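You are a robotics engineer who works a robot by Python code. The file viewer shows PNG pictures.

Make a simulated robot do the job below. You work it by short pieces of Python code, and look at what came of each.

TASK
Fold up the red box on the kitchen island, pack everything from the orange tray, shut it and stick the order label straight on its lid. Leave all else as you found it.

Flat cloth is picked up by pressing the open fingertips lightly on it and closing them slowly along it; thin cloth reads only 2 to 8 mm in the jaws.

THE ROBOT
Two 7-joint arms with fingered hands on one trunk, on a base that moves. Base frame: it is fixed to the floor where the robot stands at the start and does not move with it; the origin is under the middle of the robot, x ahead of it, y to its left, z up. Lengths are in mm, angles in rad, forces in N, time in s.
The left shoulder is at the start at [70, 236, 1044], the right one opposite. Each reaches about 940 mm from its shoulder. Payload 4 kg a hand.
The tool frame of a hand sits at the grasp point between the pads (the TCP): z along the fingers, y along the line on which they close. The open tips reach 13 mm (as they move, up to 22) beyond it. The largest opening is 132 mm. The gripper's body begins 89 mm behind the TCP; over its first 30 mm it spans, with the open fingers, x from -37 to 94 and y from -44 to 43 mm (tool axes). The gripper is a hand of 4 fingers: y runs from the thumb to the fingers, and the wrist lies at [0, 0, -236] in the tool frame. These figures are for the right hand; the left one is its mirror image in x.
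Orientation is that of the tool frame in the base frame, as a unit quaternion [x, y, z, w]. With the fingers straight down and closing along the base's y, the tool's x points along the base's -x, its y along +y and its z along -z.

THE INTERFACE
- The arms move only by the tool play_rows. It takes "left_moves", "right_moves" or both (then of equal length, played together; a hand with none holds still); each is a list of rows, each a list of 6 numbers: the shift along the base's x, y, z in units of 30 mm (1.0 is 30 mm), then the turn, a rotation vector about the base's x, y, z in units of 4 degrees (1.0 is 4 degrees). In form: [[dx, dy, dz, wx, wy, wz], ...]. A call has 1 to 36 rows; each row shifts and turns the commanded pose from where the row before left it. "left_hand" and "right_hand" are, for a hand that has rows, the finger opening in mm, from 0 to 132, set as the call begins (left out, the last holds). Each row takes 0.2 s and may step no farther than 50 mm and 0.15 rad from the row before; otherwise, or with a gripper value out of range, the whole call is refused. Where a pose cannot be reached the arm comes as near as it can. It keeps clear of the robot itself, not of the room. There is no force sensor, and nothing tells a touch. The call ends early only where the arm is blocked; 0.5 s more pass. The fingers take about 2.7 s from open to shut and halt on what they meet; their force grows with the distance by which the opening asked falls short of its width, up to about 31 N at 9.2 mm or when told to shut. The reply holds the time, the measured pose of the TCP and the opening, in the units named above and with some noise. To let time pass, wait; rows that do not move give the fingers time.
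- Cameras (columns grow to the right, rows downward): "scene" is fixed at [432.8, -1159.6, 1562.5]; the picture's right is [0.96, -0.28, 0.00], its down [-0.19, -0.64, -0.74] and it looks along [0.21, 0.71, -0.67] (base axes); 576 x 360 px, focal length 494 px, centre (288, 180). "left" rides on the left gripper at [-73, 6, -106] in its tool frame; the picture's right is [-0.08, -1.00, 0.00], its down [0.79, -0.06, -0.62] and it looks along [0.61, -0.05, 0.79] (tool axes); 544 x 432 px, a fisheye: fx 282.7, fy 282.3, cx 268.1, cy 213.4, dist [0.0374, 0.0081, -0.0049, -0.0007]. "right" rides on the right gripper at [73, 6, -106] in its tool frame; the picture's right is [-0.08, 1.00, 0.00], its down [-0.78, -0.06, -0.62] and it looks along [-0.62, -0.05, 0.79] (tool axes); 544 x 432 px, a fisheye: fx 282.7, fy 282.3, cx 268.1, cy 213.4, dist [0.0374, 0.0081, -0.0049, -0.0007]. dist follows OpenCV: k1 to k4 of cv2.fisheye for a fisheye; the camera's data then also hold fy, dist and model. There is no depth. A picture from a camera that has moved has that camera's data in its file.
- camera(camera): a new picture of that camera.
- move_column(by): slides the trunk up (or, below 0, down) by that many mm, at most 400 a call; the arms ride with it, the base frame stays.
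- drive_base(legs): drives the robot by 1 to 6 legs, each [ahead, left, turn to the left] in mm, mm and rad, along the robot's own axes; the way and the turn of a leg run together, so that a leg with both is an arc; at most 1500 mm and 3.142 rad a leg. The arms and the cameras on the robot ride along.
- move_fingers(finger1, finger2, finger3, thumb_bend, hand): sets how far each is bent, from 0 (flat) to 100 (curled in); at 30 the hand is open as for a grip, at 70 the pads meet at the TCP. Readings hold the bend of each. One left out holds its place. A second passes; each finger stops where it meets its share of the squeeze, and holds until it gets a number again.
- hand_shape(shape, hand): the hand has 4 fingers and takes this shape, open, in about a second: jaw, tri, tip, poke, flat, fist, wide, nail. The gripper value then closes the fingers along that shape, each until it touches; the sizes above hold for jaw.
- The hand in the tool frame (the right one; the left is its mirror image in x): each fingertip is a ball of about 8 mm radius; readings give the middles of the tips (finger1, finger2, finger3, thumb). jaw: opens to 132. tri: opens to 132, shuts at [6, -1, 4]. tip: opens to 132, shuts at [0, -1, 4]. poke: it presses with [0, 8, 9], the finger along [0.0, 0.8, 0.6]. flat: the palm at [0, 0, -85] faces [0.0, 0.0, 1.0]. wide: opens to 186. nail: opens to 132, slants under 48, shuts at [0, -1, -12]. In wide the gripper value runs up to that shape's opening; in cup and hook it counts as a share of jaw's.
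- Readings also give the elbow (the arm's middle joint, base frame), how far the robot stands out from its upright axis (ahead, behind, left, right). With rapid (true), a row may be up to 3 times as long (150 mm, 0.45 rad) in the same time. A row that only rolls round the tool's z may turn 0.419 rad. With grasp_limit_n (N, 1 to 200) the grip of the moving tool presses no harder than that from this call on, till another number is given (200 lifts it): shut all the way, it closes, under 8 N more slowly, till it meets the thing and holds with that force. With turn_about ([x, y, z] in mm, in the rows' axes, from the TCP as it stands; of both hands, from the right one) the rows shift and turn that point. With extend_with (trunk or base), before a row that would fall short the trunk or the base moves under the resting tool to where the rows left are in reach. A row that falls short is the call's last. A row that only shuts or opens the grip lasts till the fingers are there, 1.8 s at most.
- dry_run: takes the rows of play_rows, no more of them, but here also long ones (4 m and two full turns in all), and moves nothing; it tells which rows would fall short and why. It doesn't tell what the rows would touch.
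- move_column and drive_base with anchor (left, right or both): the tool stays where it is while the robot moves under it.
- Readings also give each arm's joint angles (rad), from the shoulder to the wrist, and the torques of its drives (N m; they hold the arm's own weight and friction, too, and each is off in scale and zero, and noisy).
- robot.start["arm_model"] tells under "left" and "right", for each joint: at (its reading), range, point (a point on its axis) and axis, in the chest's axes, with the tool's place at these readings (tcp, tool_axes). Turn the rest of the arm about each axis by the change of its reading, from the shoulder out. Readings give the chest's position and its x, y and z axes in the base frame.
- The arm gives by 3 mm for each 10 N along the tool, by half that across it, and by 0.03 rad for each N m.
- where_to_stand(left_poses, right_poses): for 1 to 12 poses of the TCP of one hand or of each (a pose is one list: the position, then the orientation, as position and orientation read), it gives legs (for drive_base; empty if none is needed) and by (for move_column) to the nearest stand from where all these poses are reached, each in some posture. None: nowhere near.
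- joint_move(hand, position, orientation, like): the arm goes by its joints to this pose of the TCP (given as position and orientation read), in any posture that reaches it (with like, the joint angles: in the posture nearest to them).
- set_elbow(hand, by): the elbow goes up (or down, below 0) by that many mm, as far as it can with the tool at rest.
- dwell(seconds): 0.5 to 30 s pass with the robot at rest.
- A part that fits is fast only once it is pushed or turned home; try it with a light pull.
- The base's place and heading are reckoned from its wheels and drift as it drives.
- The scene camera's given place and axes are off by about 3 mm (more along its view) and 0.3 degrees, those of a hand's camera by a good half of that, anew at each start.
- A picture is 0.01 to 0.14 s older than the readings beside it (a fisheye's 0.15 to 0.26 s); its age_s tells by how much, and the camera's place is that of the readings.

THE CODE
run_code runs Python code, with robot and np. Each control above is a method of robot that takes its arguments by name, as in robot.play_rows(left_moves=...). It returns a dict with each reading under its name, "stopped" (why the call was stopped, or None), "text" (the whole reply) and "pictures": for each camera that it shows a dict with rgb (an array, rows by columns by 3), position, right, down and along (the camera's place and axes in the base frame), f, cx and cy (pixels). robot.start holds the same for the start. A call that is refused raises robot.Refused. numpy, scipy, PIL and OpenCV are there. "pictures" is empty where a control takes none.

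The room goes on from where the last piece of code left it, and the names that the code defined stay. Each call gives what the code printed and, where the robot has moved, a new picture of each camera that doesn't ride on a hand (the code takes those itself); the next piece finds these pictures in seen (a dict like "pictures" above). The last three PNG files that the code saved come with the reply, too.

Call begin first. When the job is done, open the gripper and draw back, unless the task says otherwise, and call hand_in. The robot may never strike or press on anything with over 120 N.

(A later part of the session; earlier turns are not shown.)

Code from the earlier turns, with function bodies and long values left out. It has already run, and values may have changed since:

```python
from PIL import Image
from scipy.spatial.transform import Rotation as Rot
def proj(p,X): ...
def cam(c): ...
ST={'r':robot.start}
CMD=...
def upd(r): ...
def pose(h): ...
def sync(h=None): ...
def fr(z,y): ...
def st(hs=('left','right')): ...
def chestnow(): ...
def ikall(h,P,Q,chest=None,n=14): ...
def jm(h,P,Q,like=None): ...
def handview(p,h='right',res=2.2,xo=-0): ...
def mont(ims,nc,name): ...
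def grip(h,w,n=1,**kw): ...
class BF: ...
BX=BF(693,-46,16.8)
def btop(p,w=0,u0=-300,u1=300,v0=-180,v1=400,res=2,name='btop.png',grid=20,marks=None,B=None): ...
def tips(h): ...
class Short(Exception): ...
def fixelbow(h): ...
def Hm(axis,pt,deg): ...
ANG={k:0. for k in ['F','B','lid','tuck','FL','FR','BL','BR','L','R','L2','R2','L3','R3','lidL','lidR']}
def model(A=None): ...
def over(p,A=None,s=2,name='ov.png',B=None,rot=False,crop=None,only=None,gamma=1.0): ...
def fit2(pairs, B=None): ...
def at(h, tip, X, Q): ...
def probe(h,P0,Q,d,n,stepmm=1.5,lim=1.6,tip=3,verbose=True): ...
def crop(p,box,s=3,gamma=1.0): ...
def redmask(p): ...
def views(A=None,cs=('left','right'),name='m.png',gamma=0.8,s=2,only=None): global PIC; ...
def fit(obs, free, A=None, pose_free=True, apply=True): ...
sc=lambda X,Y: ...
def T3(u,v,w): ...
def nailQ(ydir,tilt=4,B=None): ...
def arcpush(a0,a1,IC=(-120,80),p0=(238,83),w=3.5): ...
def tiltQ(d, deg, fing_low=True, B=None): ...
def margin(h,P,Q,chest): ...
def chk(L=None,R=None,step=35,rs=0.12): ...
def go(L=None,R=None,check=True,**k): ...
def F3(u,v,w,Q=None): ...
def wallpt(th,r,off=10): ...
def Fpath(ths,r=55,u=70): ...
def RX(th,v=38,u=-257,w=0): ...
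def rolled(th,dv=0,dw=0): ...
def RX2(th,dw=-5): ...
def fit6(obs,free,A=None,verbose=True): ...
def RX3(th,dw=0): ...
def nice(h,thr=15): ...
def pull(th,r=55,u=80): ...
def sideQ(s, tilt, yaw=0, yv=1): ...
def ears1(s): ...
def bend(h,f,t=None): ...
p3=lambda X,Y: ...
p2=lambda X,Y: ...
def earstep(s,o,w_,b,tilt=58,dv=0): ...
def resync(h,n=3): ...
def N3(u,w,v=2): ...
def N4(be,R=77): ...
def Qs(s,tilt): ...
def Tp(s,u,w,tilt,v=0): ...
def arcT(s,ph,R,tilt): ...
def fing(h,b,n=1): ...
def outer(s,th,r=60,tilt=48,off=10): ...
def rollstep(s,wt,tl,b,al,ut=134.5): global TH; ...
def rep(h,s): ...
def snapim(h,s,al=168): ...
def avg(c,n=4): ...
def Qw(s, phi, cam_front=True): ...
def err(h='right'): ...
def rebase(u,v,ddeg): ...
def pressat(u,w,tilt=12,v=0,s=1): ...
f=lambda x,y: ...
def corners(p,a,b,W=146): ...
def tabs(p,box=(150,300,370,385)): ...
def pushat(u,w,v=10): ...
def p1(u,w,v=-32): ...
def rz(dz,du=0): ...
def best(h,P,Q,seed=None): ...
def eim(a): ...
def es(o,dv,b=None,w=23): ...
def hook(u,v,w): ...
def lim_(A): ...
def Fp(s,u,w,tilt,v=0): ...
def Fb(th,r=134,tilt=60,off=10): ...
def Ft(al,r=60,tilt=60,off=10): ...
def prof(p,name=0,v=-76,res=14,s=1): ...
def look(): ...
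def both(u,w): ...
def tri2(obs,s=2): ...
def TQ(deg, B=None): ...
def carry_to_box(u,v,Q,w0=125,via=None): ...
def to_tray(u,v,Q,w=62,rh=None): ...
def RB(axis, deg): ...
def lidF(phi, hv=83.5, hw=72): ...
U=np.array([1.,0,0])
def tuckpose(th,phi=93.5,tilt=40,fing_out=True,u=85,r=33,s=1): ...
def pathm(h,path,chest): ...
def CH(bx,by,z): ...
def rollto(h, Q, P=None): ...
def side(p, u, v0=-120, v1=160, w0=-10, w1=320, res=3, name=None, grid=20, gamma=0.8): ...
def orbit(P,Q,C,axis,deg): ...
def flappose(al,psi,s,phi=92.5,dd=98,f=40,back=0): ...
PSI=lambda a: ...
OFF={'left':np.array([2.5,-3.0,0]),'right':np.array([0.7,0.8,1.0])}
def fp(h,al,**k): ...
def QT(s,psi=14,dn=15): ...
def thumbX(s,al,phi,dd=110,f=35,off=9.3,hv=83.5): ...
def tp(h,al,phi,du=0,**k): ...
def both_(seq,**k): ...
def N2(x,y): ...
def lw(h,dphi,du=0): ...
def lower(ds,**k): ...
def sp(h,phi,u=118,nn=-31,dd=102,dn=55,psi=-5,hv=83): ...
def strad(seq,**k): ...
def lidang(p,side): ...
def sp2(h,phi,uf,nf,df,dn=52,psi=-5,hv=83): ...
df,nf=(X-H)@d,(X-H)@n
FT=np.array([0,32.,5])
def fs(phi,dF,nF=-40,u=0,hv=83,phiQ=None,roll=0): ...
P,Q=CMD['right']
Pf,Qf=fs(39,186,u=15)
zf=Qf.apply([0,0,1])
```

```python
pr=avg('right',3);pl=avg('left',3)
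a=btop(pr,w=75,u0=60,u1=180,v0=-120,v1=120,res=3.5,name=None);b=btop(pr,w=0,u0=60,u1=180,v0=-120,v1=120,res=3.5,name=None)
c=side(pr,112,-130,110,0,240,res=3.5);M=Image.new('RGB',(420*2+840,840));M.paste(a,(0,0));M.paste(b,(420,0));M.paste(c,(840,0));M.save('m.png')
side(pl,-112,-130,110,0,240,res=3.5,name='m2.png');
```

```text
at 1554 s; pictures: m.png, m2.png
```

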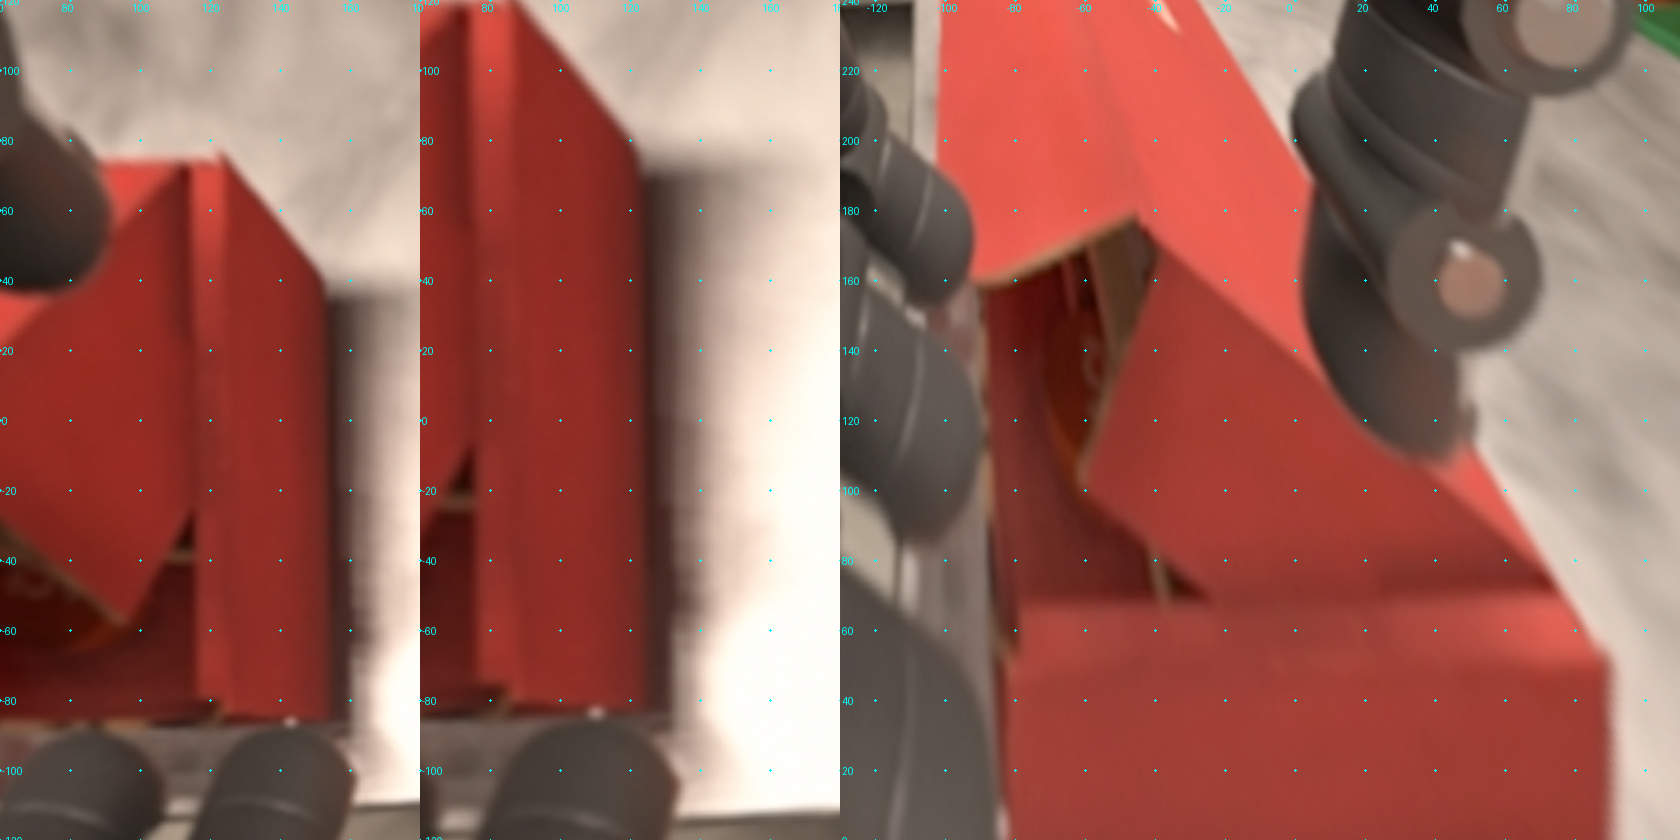

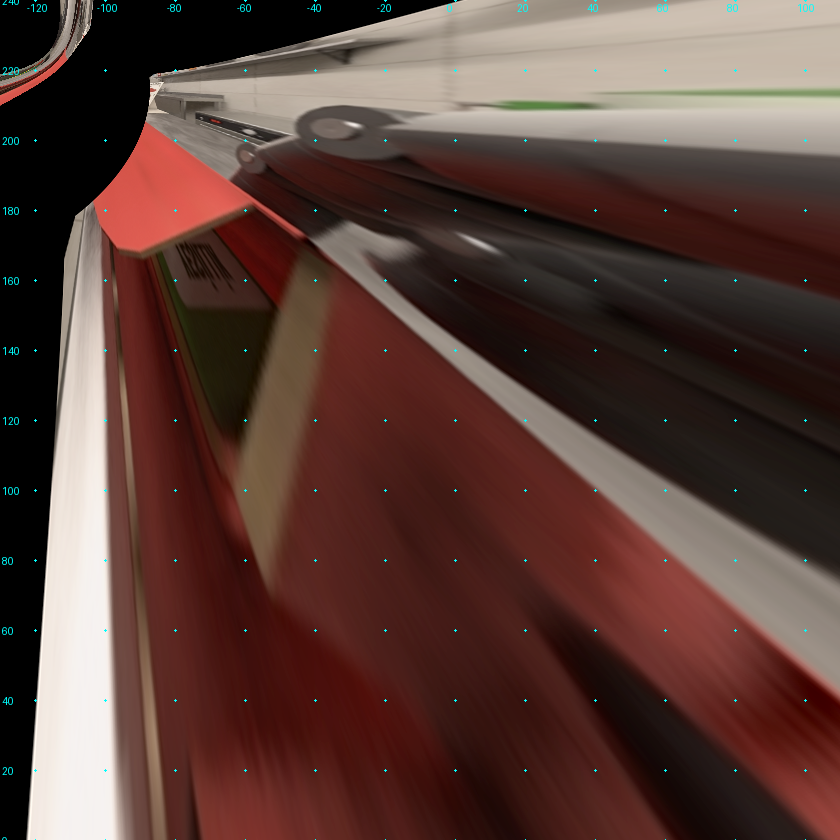

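```python
rebase(0,-4,0); ANG.update(B=90.5,lid=49)
FT=np.array([0,31.5,5.2])
def fs(phi,dF,nF=-40,u=15,hv=78,phiQ=None):
    H,d,n=lidF(phi,hv,73);_,dq,nq=lidF(phi if phiQ is None else phiQ,hv)
    Q=BX.Q(-0.763*dq-0.647*nq,0.647*dq-0.763*nq);X=H+d*dF+n*nF+u*U
    return BX.P(*X)-Q.apply(FT)+OFF['right'],Q
OFF['right']=np.array([0.3,0.7,1.0])
P,Q=fs(40.5,186)
go(R=[(P+[0,0,70]+BX.D(60,0,0),Q),(P+[0,0,30],Q)],step=20);nice('right')
go(R=[(P+[0,0,8],Q)],step=8); print(np.round(BX.inv(tips('right')),1).tolist())
views(cs=('right',),only=['lid','tuck','F','R','base'])
go(R=[fs(40.5,186),fs(38,186),fs(36,186)],step=4); print(np.round(BX.inv(tips('right')),1).tolist())
pl=cam('left');over(pl,{'lid':53.5},name='a.png',gamma=0.8,only=['lid','tuck','F']);pr=cam('right');over(pr,{'lid':53.5},name='b.png',gamma=0.8,only=['lid','tuck','F']);
```

```text
BX [613.5 -26.2 862. ] -6.6
right pos [ 554.2  -33.  1064. ] err [ 0.9  0.6 -2.6] rerr [ 0.2 -0.1  0. ] z [0.16, -0.01, -0.99] y [-0.98, 0.11, -0.16] w 45.9 jaw q [2.0, 0.25, -2.01, 1.83, -1.17, 0.16, 0.1]
elbow right 22 [2.06, 0.22, -2.09, 1.85, -1.08, 0.19, 0.14]
right pos [ 554.4  -34.  1042. ] err [ 1.1 -0.4 -2.6] rerr [0.1 0.  0. ] z [0.16, -0.02, -0.99] y [-0.98, 0.11, -0.16] w 45.9 jaw q [2.04, 0.21, -2.13, 1.84, -1.04, 0.16, 0.14]
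[[37.7, -88.1, 169.0], [14.1, -87.7, 170.5], [-8.1, -88.4, 169.3], [15.3, -24.8, 182.0]]
right pos [ 546.9  -32.6 1023.7] err [ 1.   0.2 -1.8] rerr [ 0.  -0.2 -0. ] z [0.24, -0.03, -0.97] y [-0.96, 0.11, -0.24] w 46.7 jaw q [2.01, 0.19, -2.14, 1.92, -1.03, 0.01, 0.22]
[[37.2, -94.7, 148.2], [13.6, -94.4, 149.8], [-8.6, -95.0, 148.5], [14.2, -31.5, 165.8]]
at 1560 s; pictures: scene, ov_right.png, a.png, b.png
```

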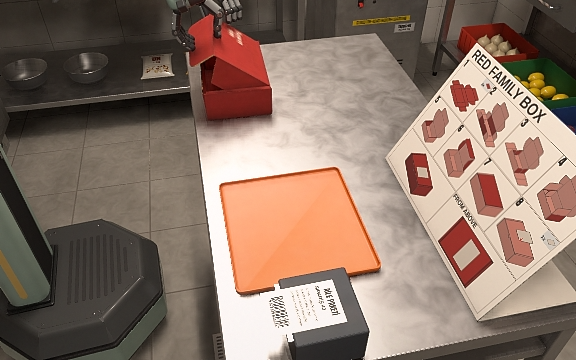

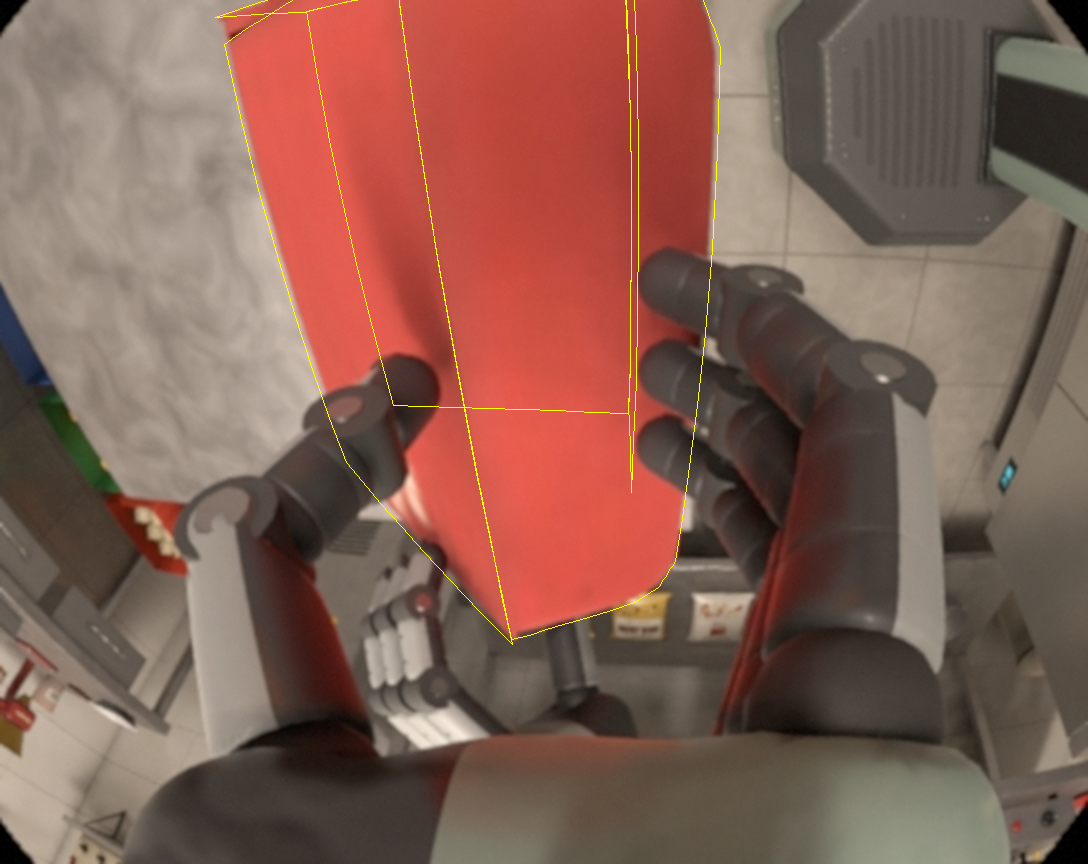

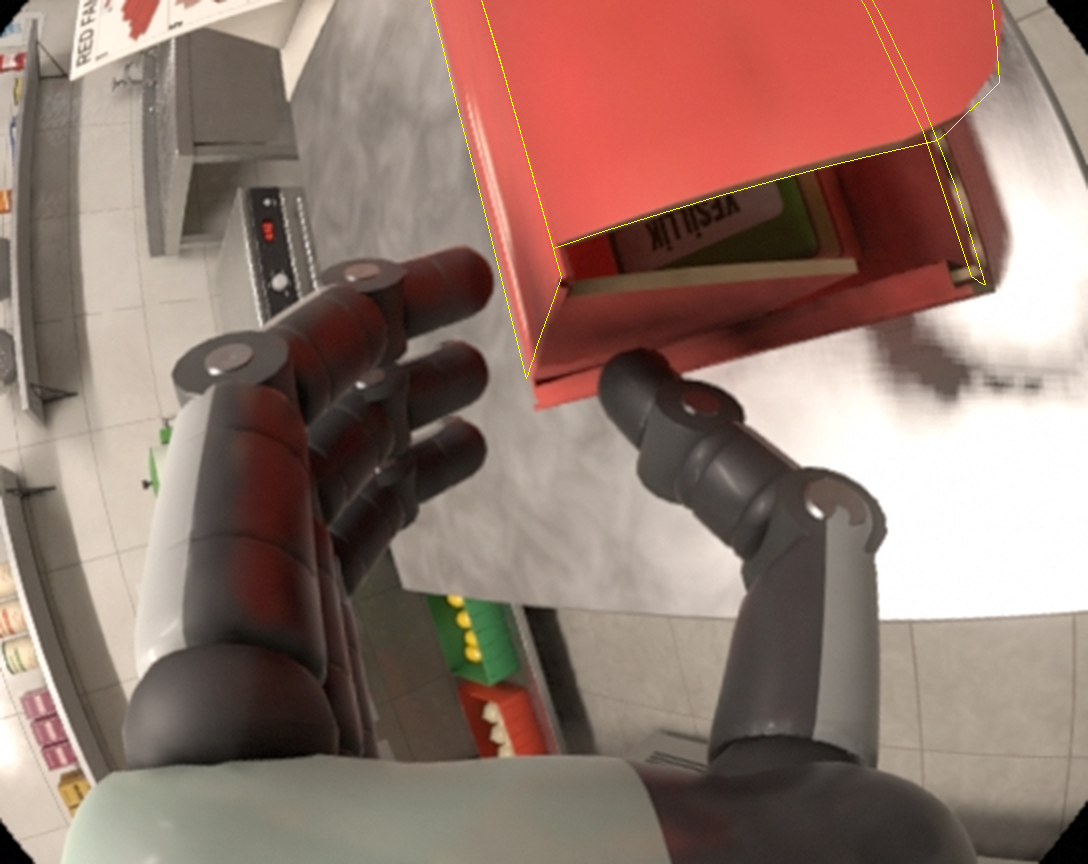

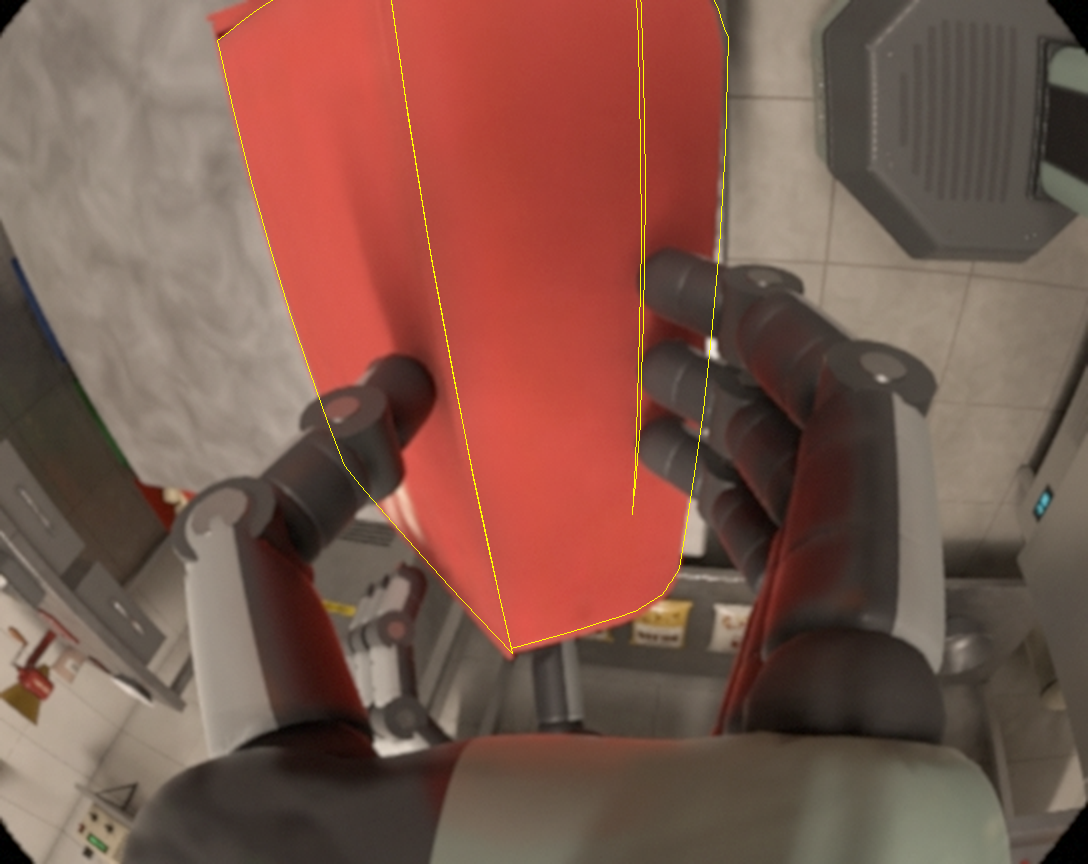

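```python
ANG.update(lid=53.5)
P,Q=CMD['left']
go(L=[(P+BX.D(-60,0,10),Q),(P+BX.D(-150,30,40),Q)],step=15)
print(ST['r']['robot x, y, heading'])
Pr0=pose('right')[0].copy()
r=upd(robot.drive_base(legs=[[68,4,0]],anchor='right')); print(r['text'][:300])
sync('left'); print('right moved',np.round(pose('right')[0]-Pr0,1)); print(ST['r']['robot x, y, heading'],ST['r']['chest position']); st()
views(cs=('left','right'),only=['lid','tuck','F','L','base'])
```

```text
left pos [ 675.9  239.2 1035.7] err [-3.5  2.1 -0. ] rerr [-0.3 -0.   0.2] z [0.46, -0.64, -0.61] y [0.52, -0.37, 0.77] w 24.3 jaw q [1.44, 1.12, -1.74, 1.68, -0.44, 0.26, 1.45]
[30.7, 5.2, 0.01]
time_s: 1566.1
left_position: [744.4, 243.8, 1035.4]
left_orientation: [0.822, 0.363, 0.088, 0.431]
left_grip_width: 24.3
left_shape: jaw
left_bend: [63.0, 63.0, 63.0, 63.0]
left_fingertips: [[-22.5, 19.6, 5.1], [-0.1, 19.9, 5.1], [22.5, 19.7, 5.0], [0.1, -22.4, 4.2]]
left_joint angles: [1.44, 1.119
right moved [-1.1  0.1  0.6]
[96.6, 8.4, 0.008] [102.1, 12.4, 1341.4]
left pos [ 744.4  243.8 1035.4] err [0. 0. 0.] rerr [0. 0. 0.] z [0.46, -0.64, -0.61] y [0.52, -0.37, 0.77] w 24.3 jaw q [1.44, 1.12, -1.74, 1.68, -0.44, 0.26, 1.45]
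right pos [ 545.1  -32.2 1025.3] err [-0.8  0.6 -0.2] rerr [ 0.1 -0.1  0.1] z [0.24, -0.02, -0.97] y [-0.96, 0.11, -0.24] w 47.0 jaw q [2.03, 0.2, -2.1, 2.14, -1.07, -0.06, 0.42]
at 1566 s; pictures: scene, ov_left.png, ov_right.png
```

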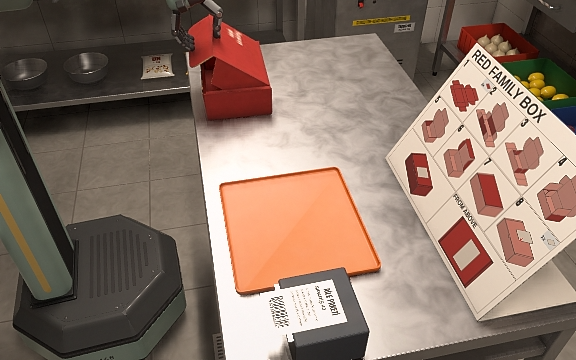

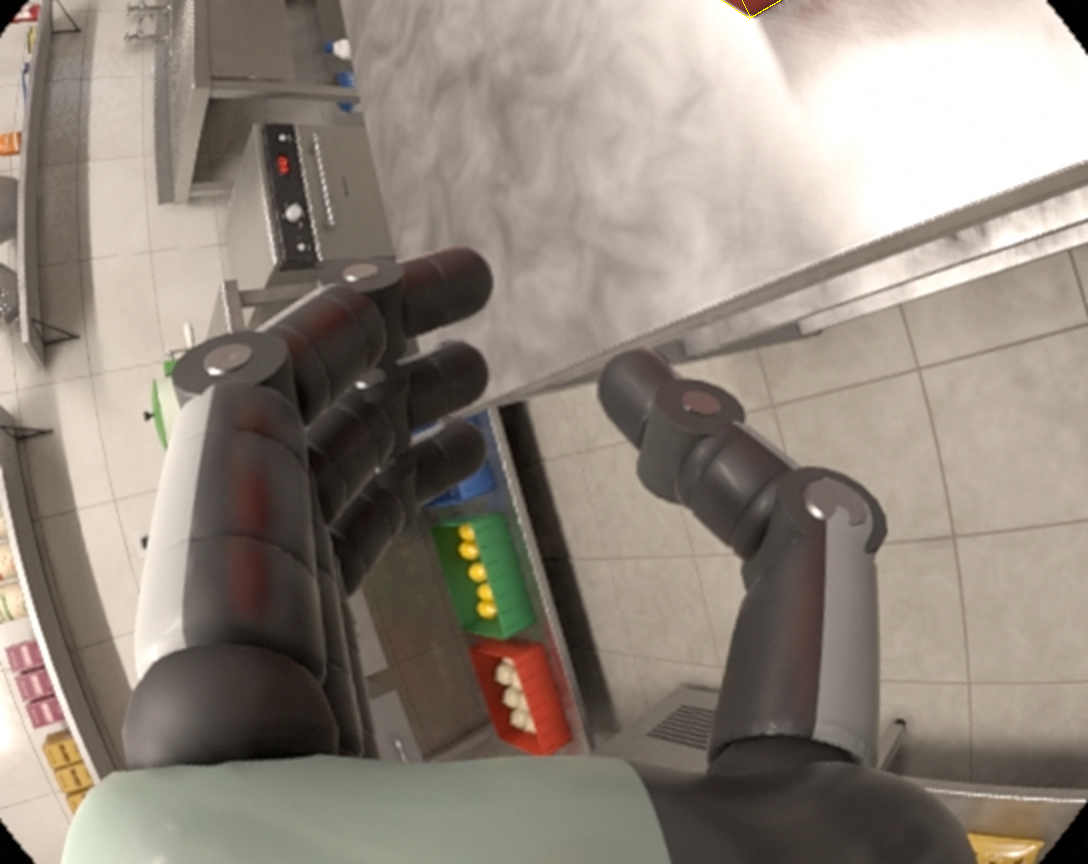

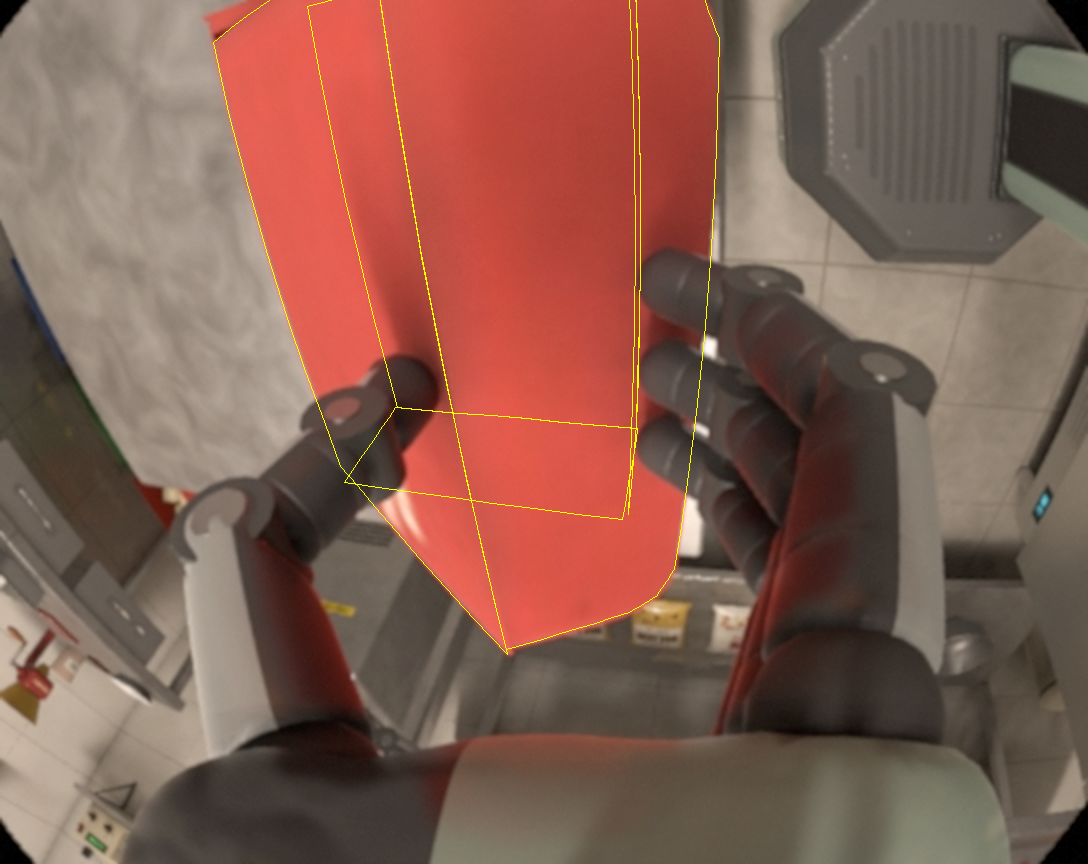

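```python
r=upd(robot.move_column(by=-50,anchor='right')); sync('left'); resync('right',2); print(np.round(pose('right')[0]-Pr0,1),ST['r']['chest position'])
QS=BX.Q((0.5,0,-0.866),(0,-1,0)); FS=np.array([0,74,5.])
def stop(u,v,w): return BX.P(u,v,w)-QS.apply(FS)+OFF['left'],QS
ms,xs=pathm('left',[stop(-200,100,150),stop(-100,100,120),stop(10,100,38),stop(10,88,38)],chestnow());print(np.round(ms,2),np.round(xs[0],1),np.round(xs[-1],1))
ms,xs=pathm('right',[fs(36,186),fs(30,157),fs(20,157),fs(10,185,phiQ=20),fs(0,185,phiQ=20)],chestnow());print(np.round(ms,2))
go(L=[(BX.P(-270,110,190),BX.Q((0.5,0.1,-0.866),(0,1,0)))],quiet=True);nice('left')
rollto('left',BX.Q((0.5,0.1,-0.866),(0,-1,0)));nice('left')
go(L=[stop(-240,110,130)],lh=132);nice('left')
views(cs=('left',),only=['lid','tuck','F','L','base'])
```

```text
[0.5 0.3 0.8] [100.9, 12.3, 1292.0]
[0.3 0.4 0.3 0.3] [ 1.8  0.2 -2.3  0.7 -0.8  1.1 -0.9] [ 1.5 -0.1 -2.2  0.6 -0.7  0.8 -0.6]
[0.3 0.4 0.3 0.2 0.3]
elbow left 30 [1.83, 0.69, -1.96, 1.23, -1.05, 0.68, 2.17]
left pos [ 753.6  228.1 1052.7] err [-0.2 -1.2  0.7] rerr [0.1 0.1 0.2] z [0.04, -0.5, -0.86] y [-0.99, 0.06, -0.08] w 24.3 jaw q [1.98, 0.65, -2.24, 1.3, -0.78, 0.78, -0.78]
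elbow left -27 [1.87, 0.68, -2.04, 1.25, -0.98, 0.71, -0.92]
left pos [829.9 187.7 998.7] err [ 3.3 -2.8  2.4] rerr [ 0.1  0.3 -0.2] z [-0.06, -0.5, -0.87] y [-0.99, 0.12, 0.0] w 77.0 jaw q [1.66, 0.16, -2.41, 0.44, -0.8, 1.25, -0.94]
at 1579 s; pictures: scene, ov_left.png
```

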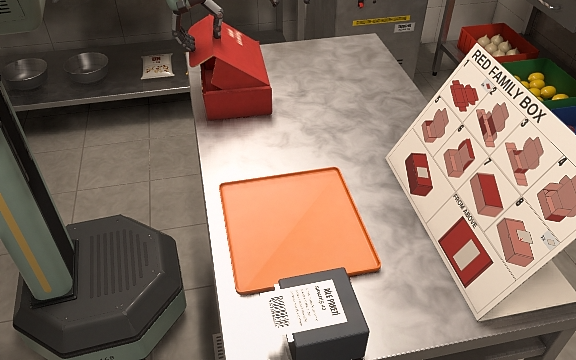

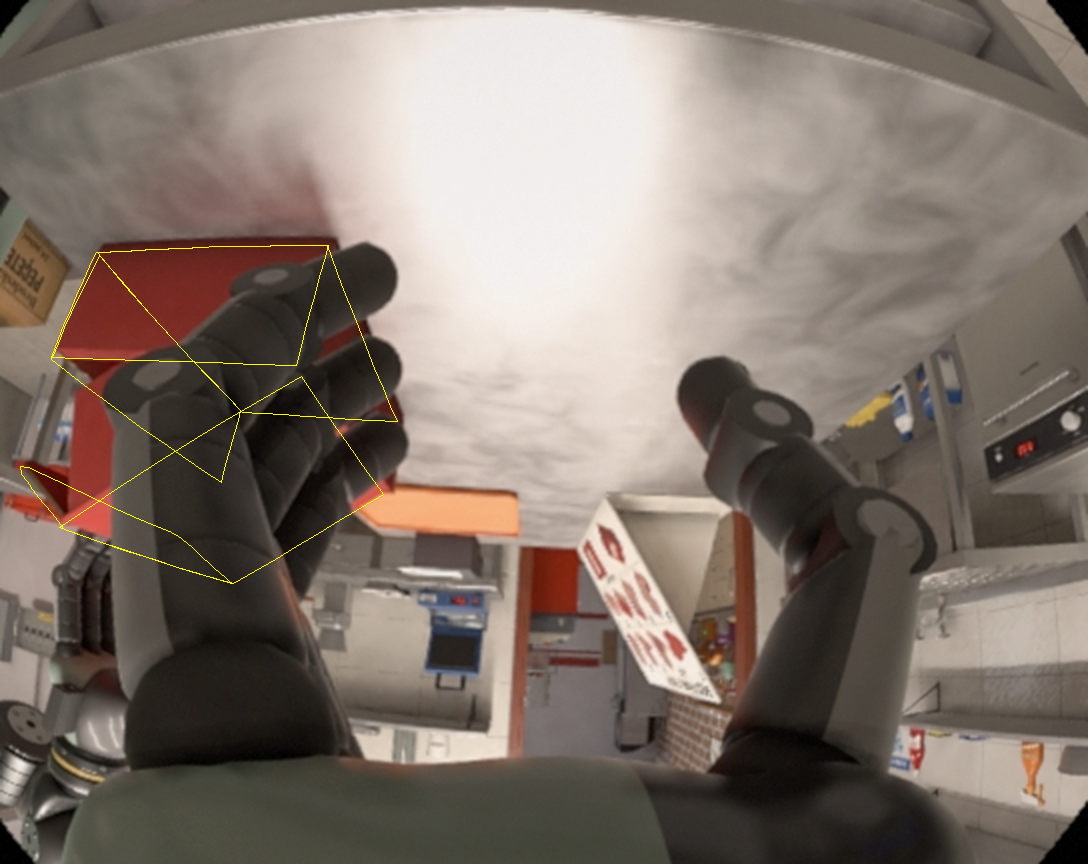

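```python
grip('left',132,4); OFF['left']=np.array([-2.,2,-1.5])
go(L=[stop(-120,108,120),stop(0,108,70),stop(12,104,40)],step=20);nice('left')
print(np.round(BX.inv(tips('left')),1).tolist())
views(cs=('left',),only=['lid','B','base'])
pl=avg('left',3);btop(pl,w=0,u0=-140,u1=160,v0=40,v1=140,res=4,name='m.png');
```

```text
left pos [788.5 -54.6 905.5] err [ 1.3 -0.5  0.7] rerr [-0.   0.1  0. ] z [-0.06, -0.5, -0.87] y [-0.99, 0.11, 0.0] w 132.2 jaw q [1.48, -0.15, -2.16, 0.44, -0.77, 0.87, -0.71]
[[-8.5, 102.7, 27.2], [10.4, 103.4, 39.2], [31.1, 102.9, 50.2], [10.0, 252.1, 39.6]]
at 1585 s; pictures: scene, ov_left.png, m.png
```

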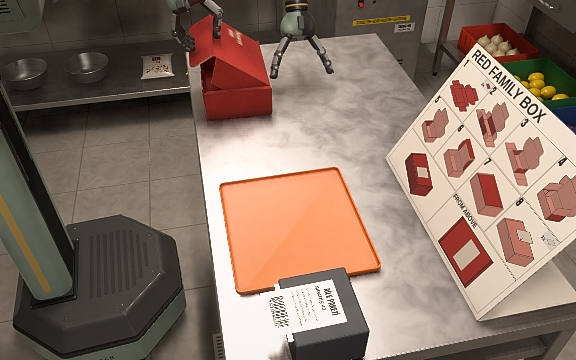

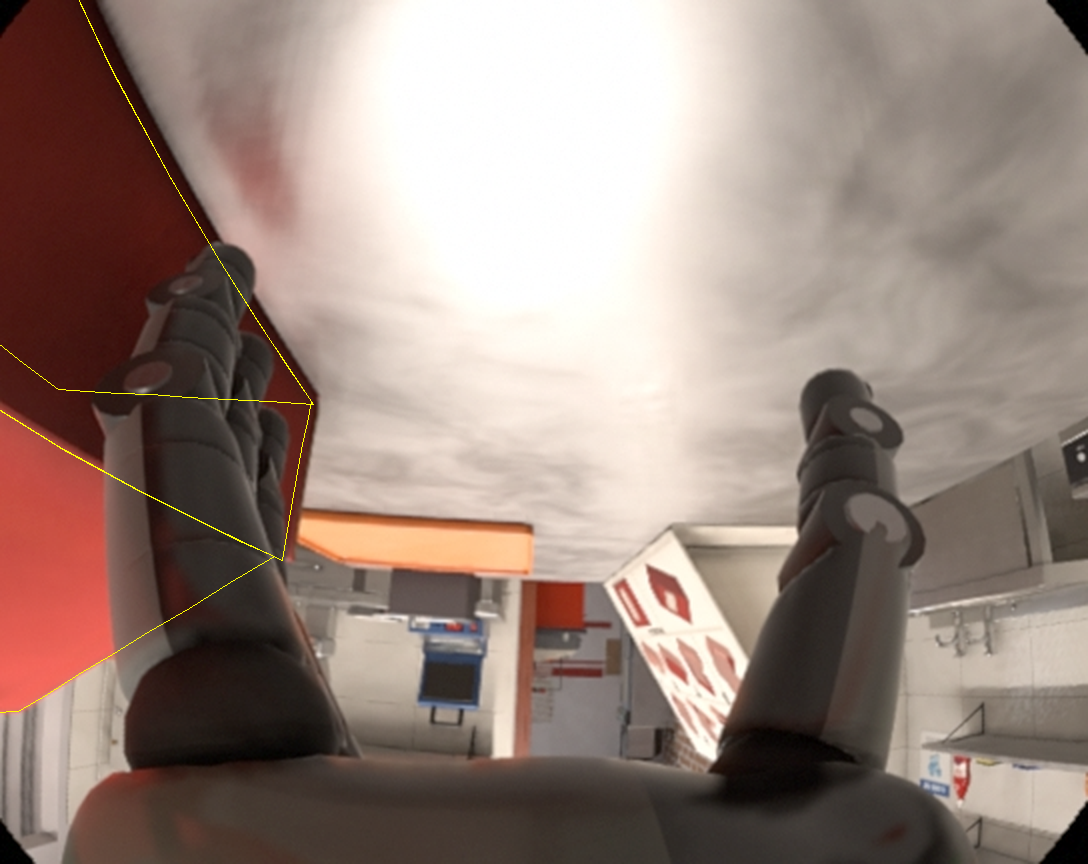

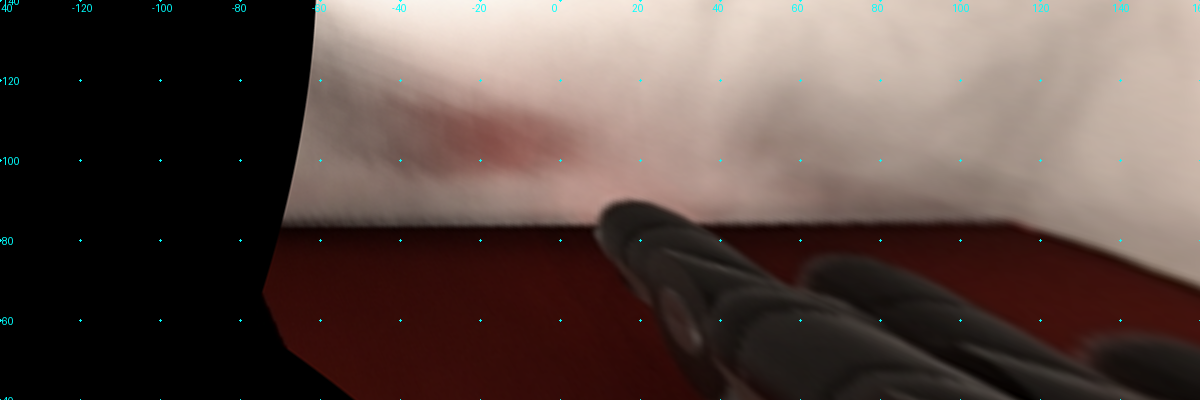

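```python
go(L=[stop(12,91.5,40)],step=4); print(np.round(BX.inv(tips('left')),1).tolist())
OFF['right']=np.array([0.,0,0])
go(R=[fs(34,185),fs(32,184),fs(32,178),fs(32,172),fs(32,166)],step=4); print(np.round(BX.inv(tips('right')),1).tolist()); print(np.round(BX.inv(tips('left')),1).tolist())
pr=cam('right');over(pr,{'lid':57.5,'tuck':88},name='b.png',gamma=0.8,only=['lid','tuck','F']);
ps=cam('scene'); over(ps,{'lid':57.5,'tuck':88},s=7,name='s.png',crop=(160,0,320,130),only=['tuck']);
```

```text
left pos [775.6 -53.1 906.8] err [ 0.8 -0.4  2. ] rerr [-0.1  0.1 -0.1] z [-0.06, -0.5, -0.87] y [-0.99, 0.12, 0.0] w 131.6 jaw q [1.5, -0.07, -2.04, 0.6, -0.84, 0.74, -0.75]
[[-9.2, 90.0, 29.6], [10.3, 90.4, 40.5], [30.3, 90.2, 52.6], [10.1, 239.1, 40.9]]
right pos [ 554.2  -36.3 1003.5] err [-2.4 -1.6 -0.1] rerr [0.3 0.1 0.2] z [0.3, -0.03, -0.95] y [-0.95, 0.11, -0.3] w 46.7 jaw q [2.08, 0.2, -2.08, 2.18, -1.1, -0.08, 0.45]
[[39.3, -86.4, 126.4], [17.3, -86.8, 127.9], [-5.8, -86.6, 127.3], [17.1, -24.4, 148.3]]
[[-9.0, 89.5, 30.1], [10.5, 89.9, 40.9], [30.5, 89.8, 53.0], [9.9, 239.4, 41.7]]
at 1590 s; pictures: scene, b.png, s.png
```

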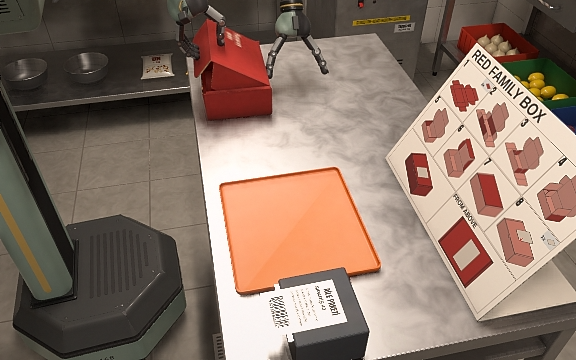

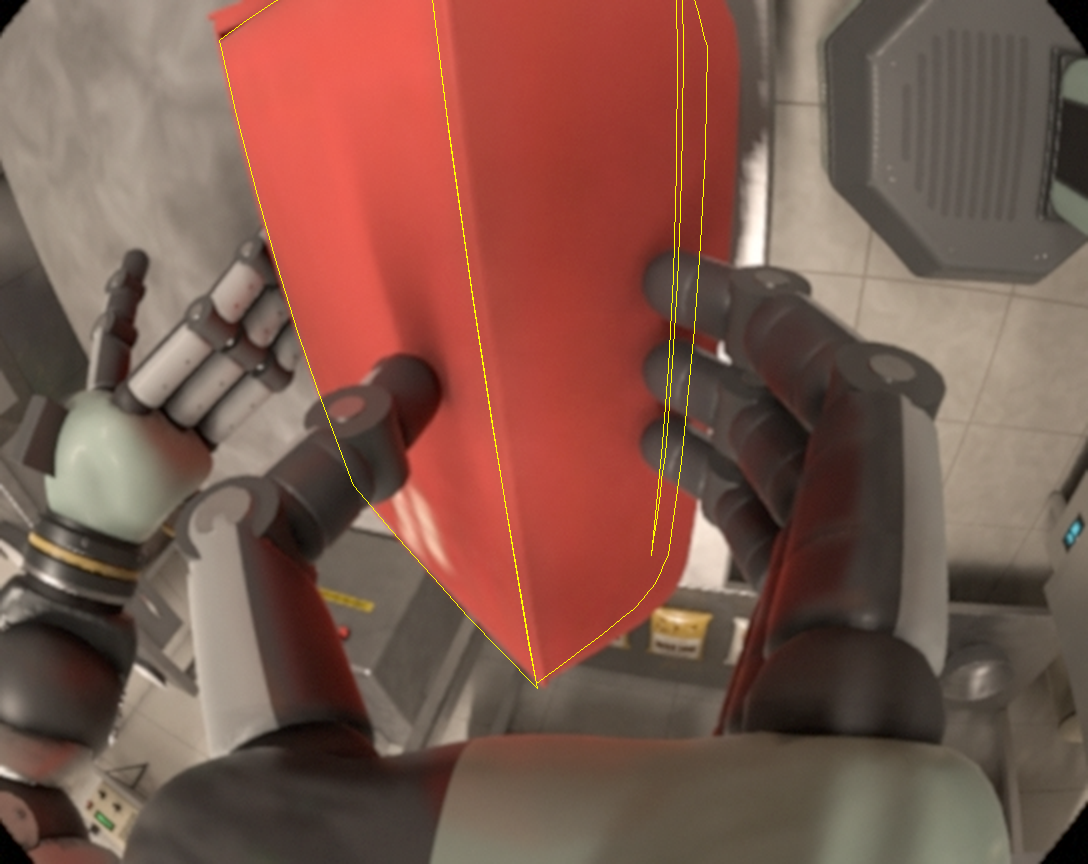

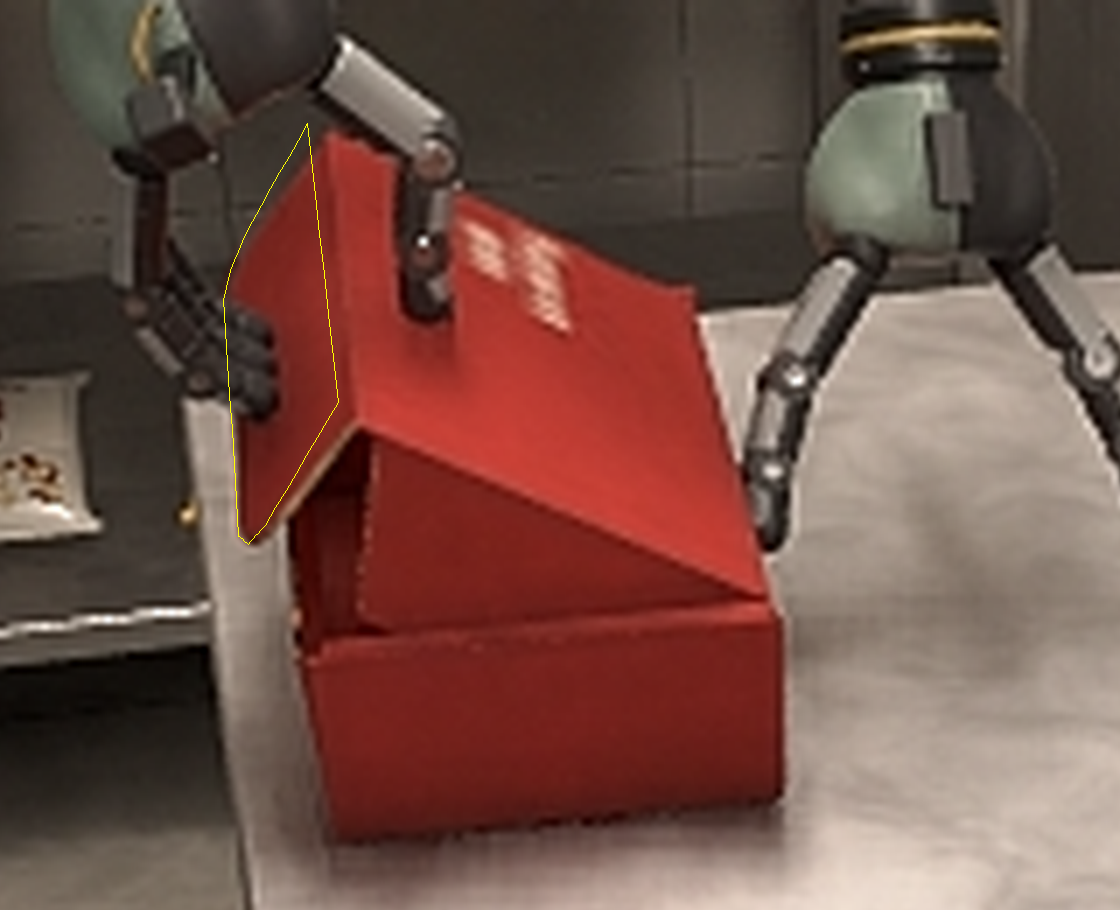

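```python
ps=avg('scene',4)
# correct the scene camera by the right wall's corners
pts=np.array([BX.P(125,-80,-3),BX.P(125,80,-3),BX.P(125,80,73)]);uv=proj(ps,pts)
meas=np.array([[332,840],[783,797],[780,612]])/7+[160,0]-0.5
SC=(meas-uv).mean(0);print(np.round(meas-uv,1))
def scam(n=3):
    p=dict(avg('scene',n));p['cx']=p['cx']+SC[0];p['cy']=p['cy']+SC[1];return p
ps=scam(); side(ps,110,-130,110,-10,190,res=4,name='m.png',grid=10);
pr=avg('right',2)
ims=[over(pr,{'lid':l,'tuck':t},s=1,name=None,gamma=0.8,only=['lid','tuck']) for l,t in((59.5,80),(59.5,84),(60.5,80),(58.5,84))];mont(ims,2,'m2.png')
```

```text
[[ 2.7 -0.3]
 [ 2.6 -0. ]
 [ 3.  -0. ]]
at 1590 s; pictures: m.png, m2.png
```

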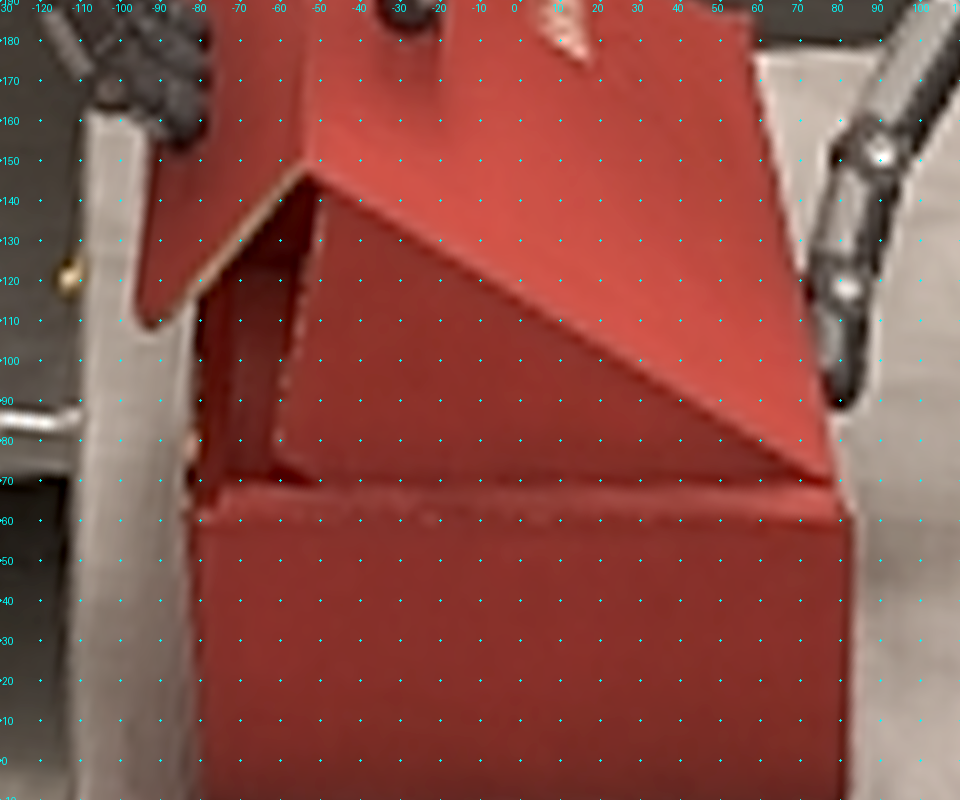

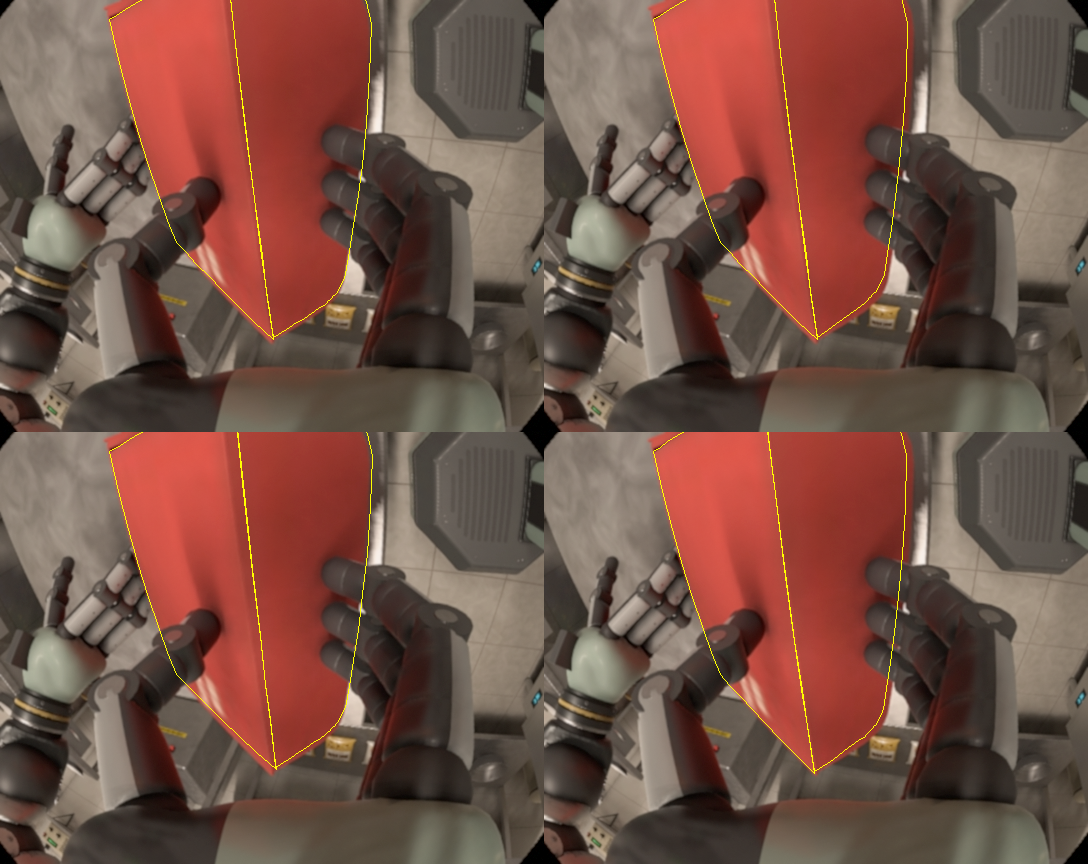

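```python
go(R=[fs(32,161),fs(32,157),fs(32,153)],step=3); print(np.round(BX.inv(tips('right')),1).tolist()); print(np.round(BX.inv(tips('left')),1).tolist())
ps=scam(); side(ps,110,-130,110,-10,190,res=4,name='m.png',grid=10);
pr=avg('right',2);over(pr,{'lid':59,'tuck':98},name='b.png',gamma=0.7,only=['lid']);
```

```text
right pos [564.  -37.8 996.4] err [-3.5 -1.8 -0.3] rerr [0.4 0.2 0.2] z [0.3, -0.03, -0.95] y [-0.95, 0.11, -0.3] w 47.2 jaw q [2.06, 0.21, -2.1, 2.14, -1.09, -0.09, 0.41]
[[40.8, -76.2, 118.5], [17.7, -76.9, 120.9], [-5.4, -76.7, 120.2], [17.4, -14.5, 141.1]]
[[-8.5, 90.8, 27.7], [10.9, 89.6, 39.4], [30.4, 89.6, 53.1], [10.0, 239.3, 41.9]]
at 1591 s; pictures: scene, m.png, b.png
```

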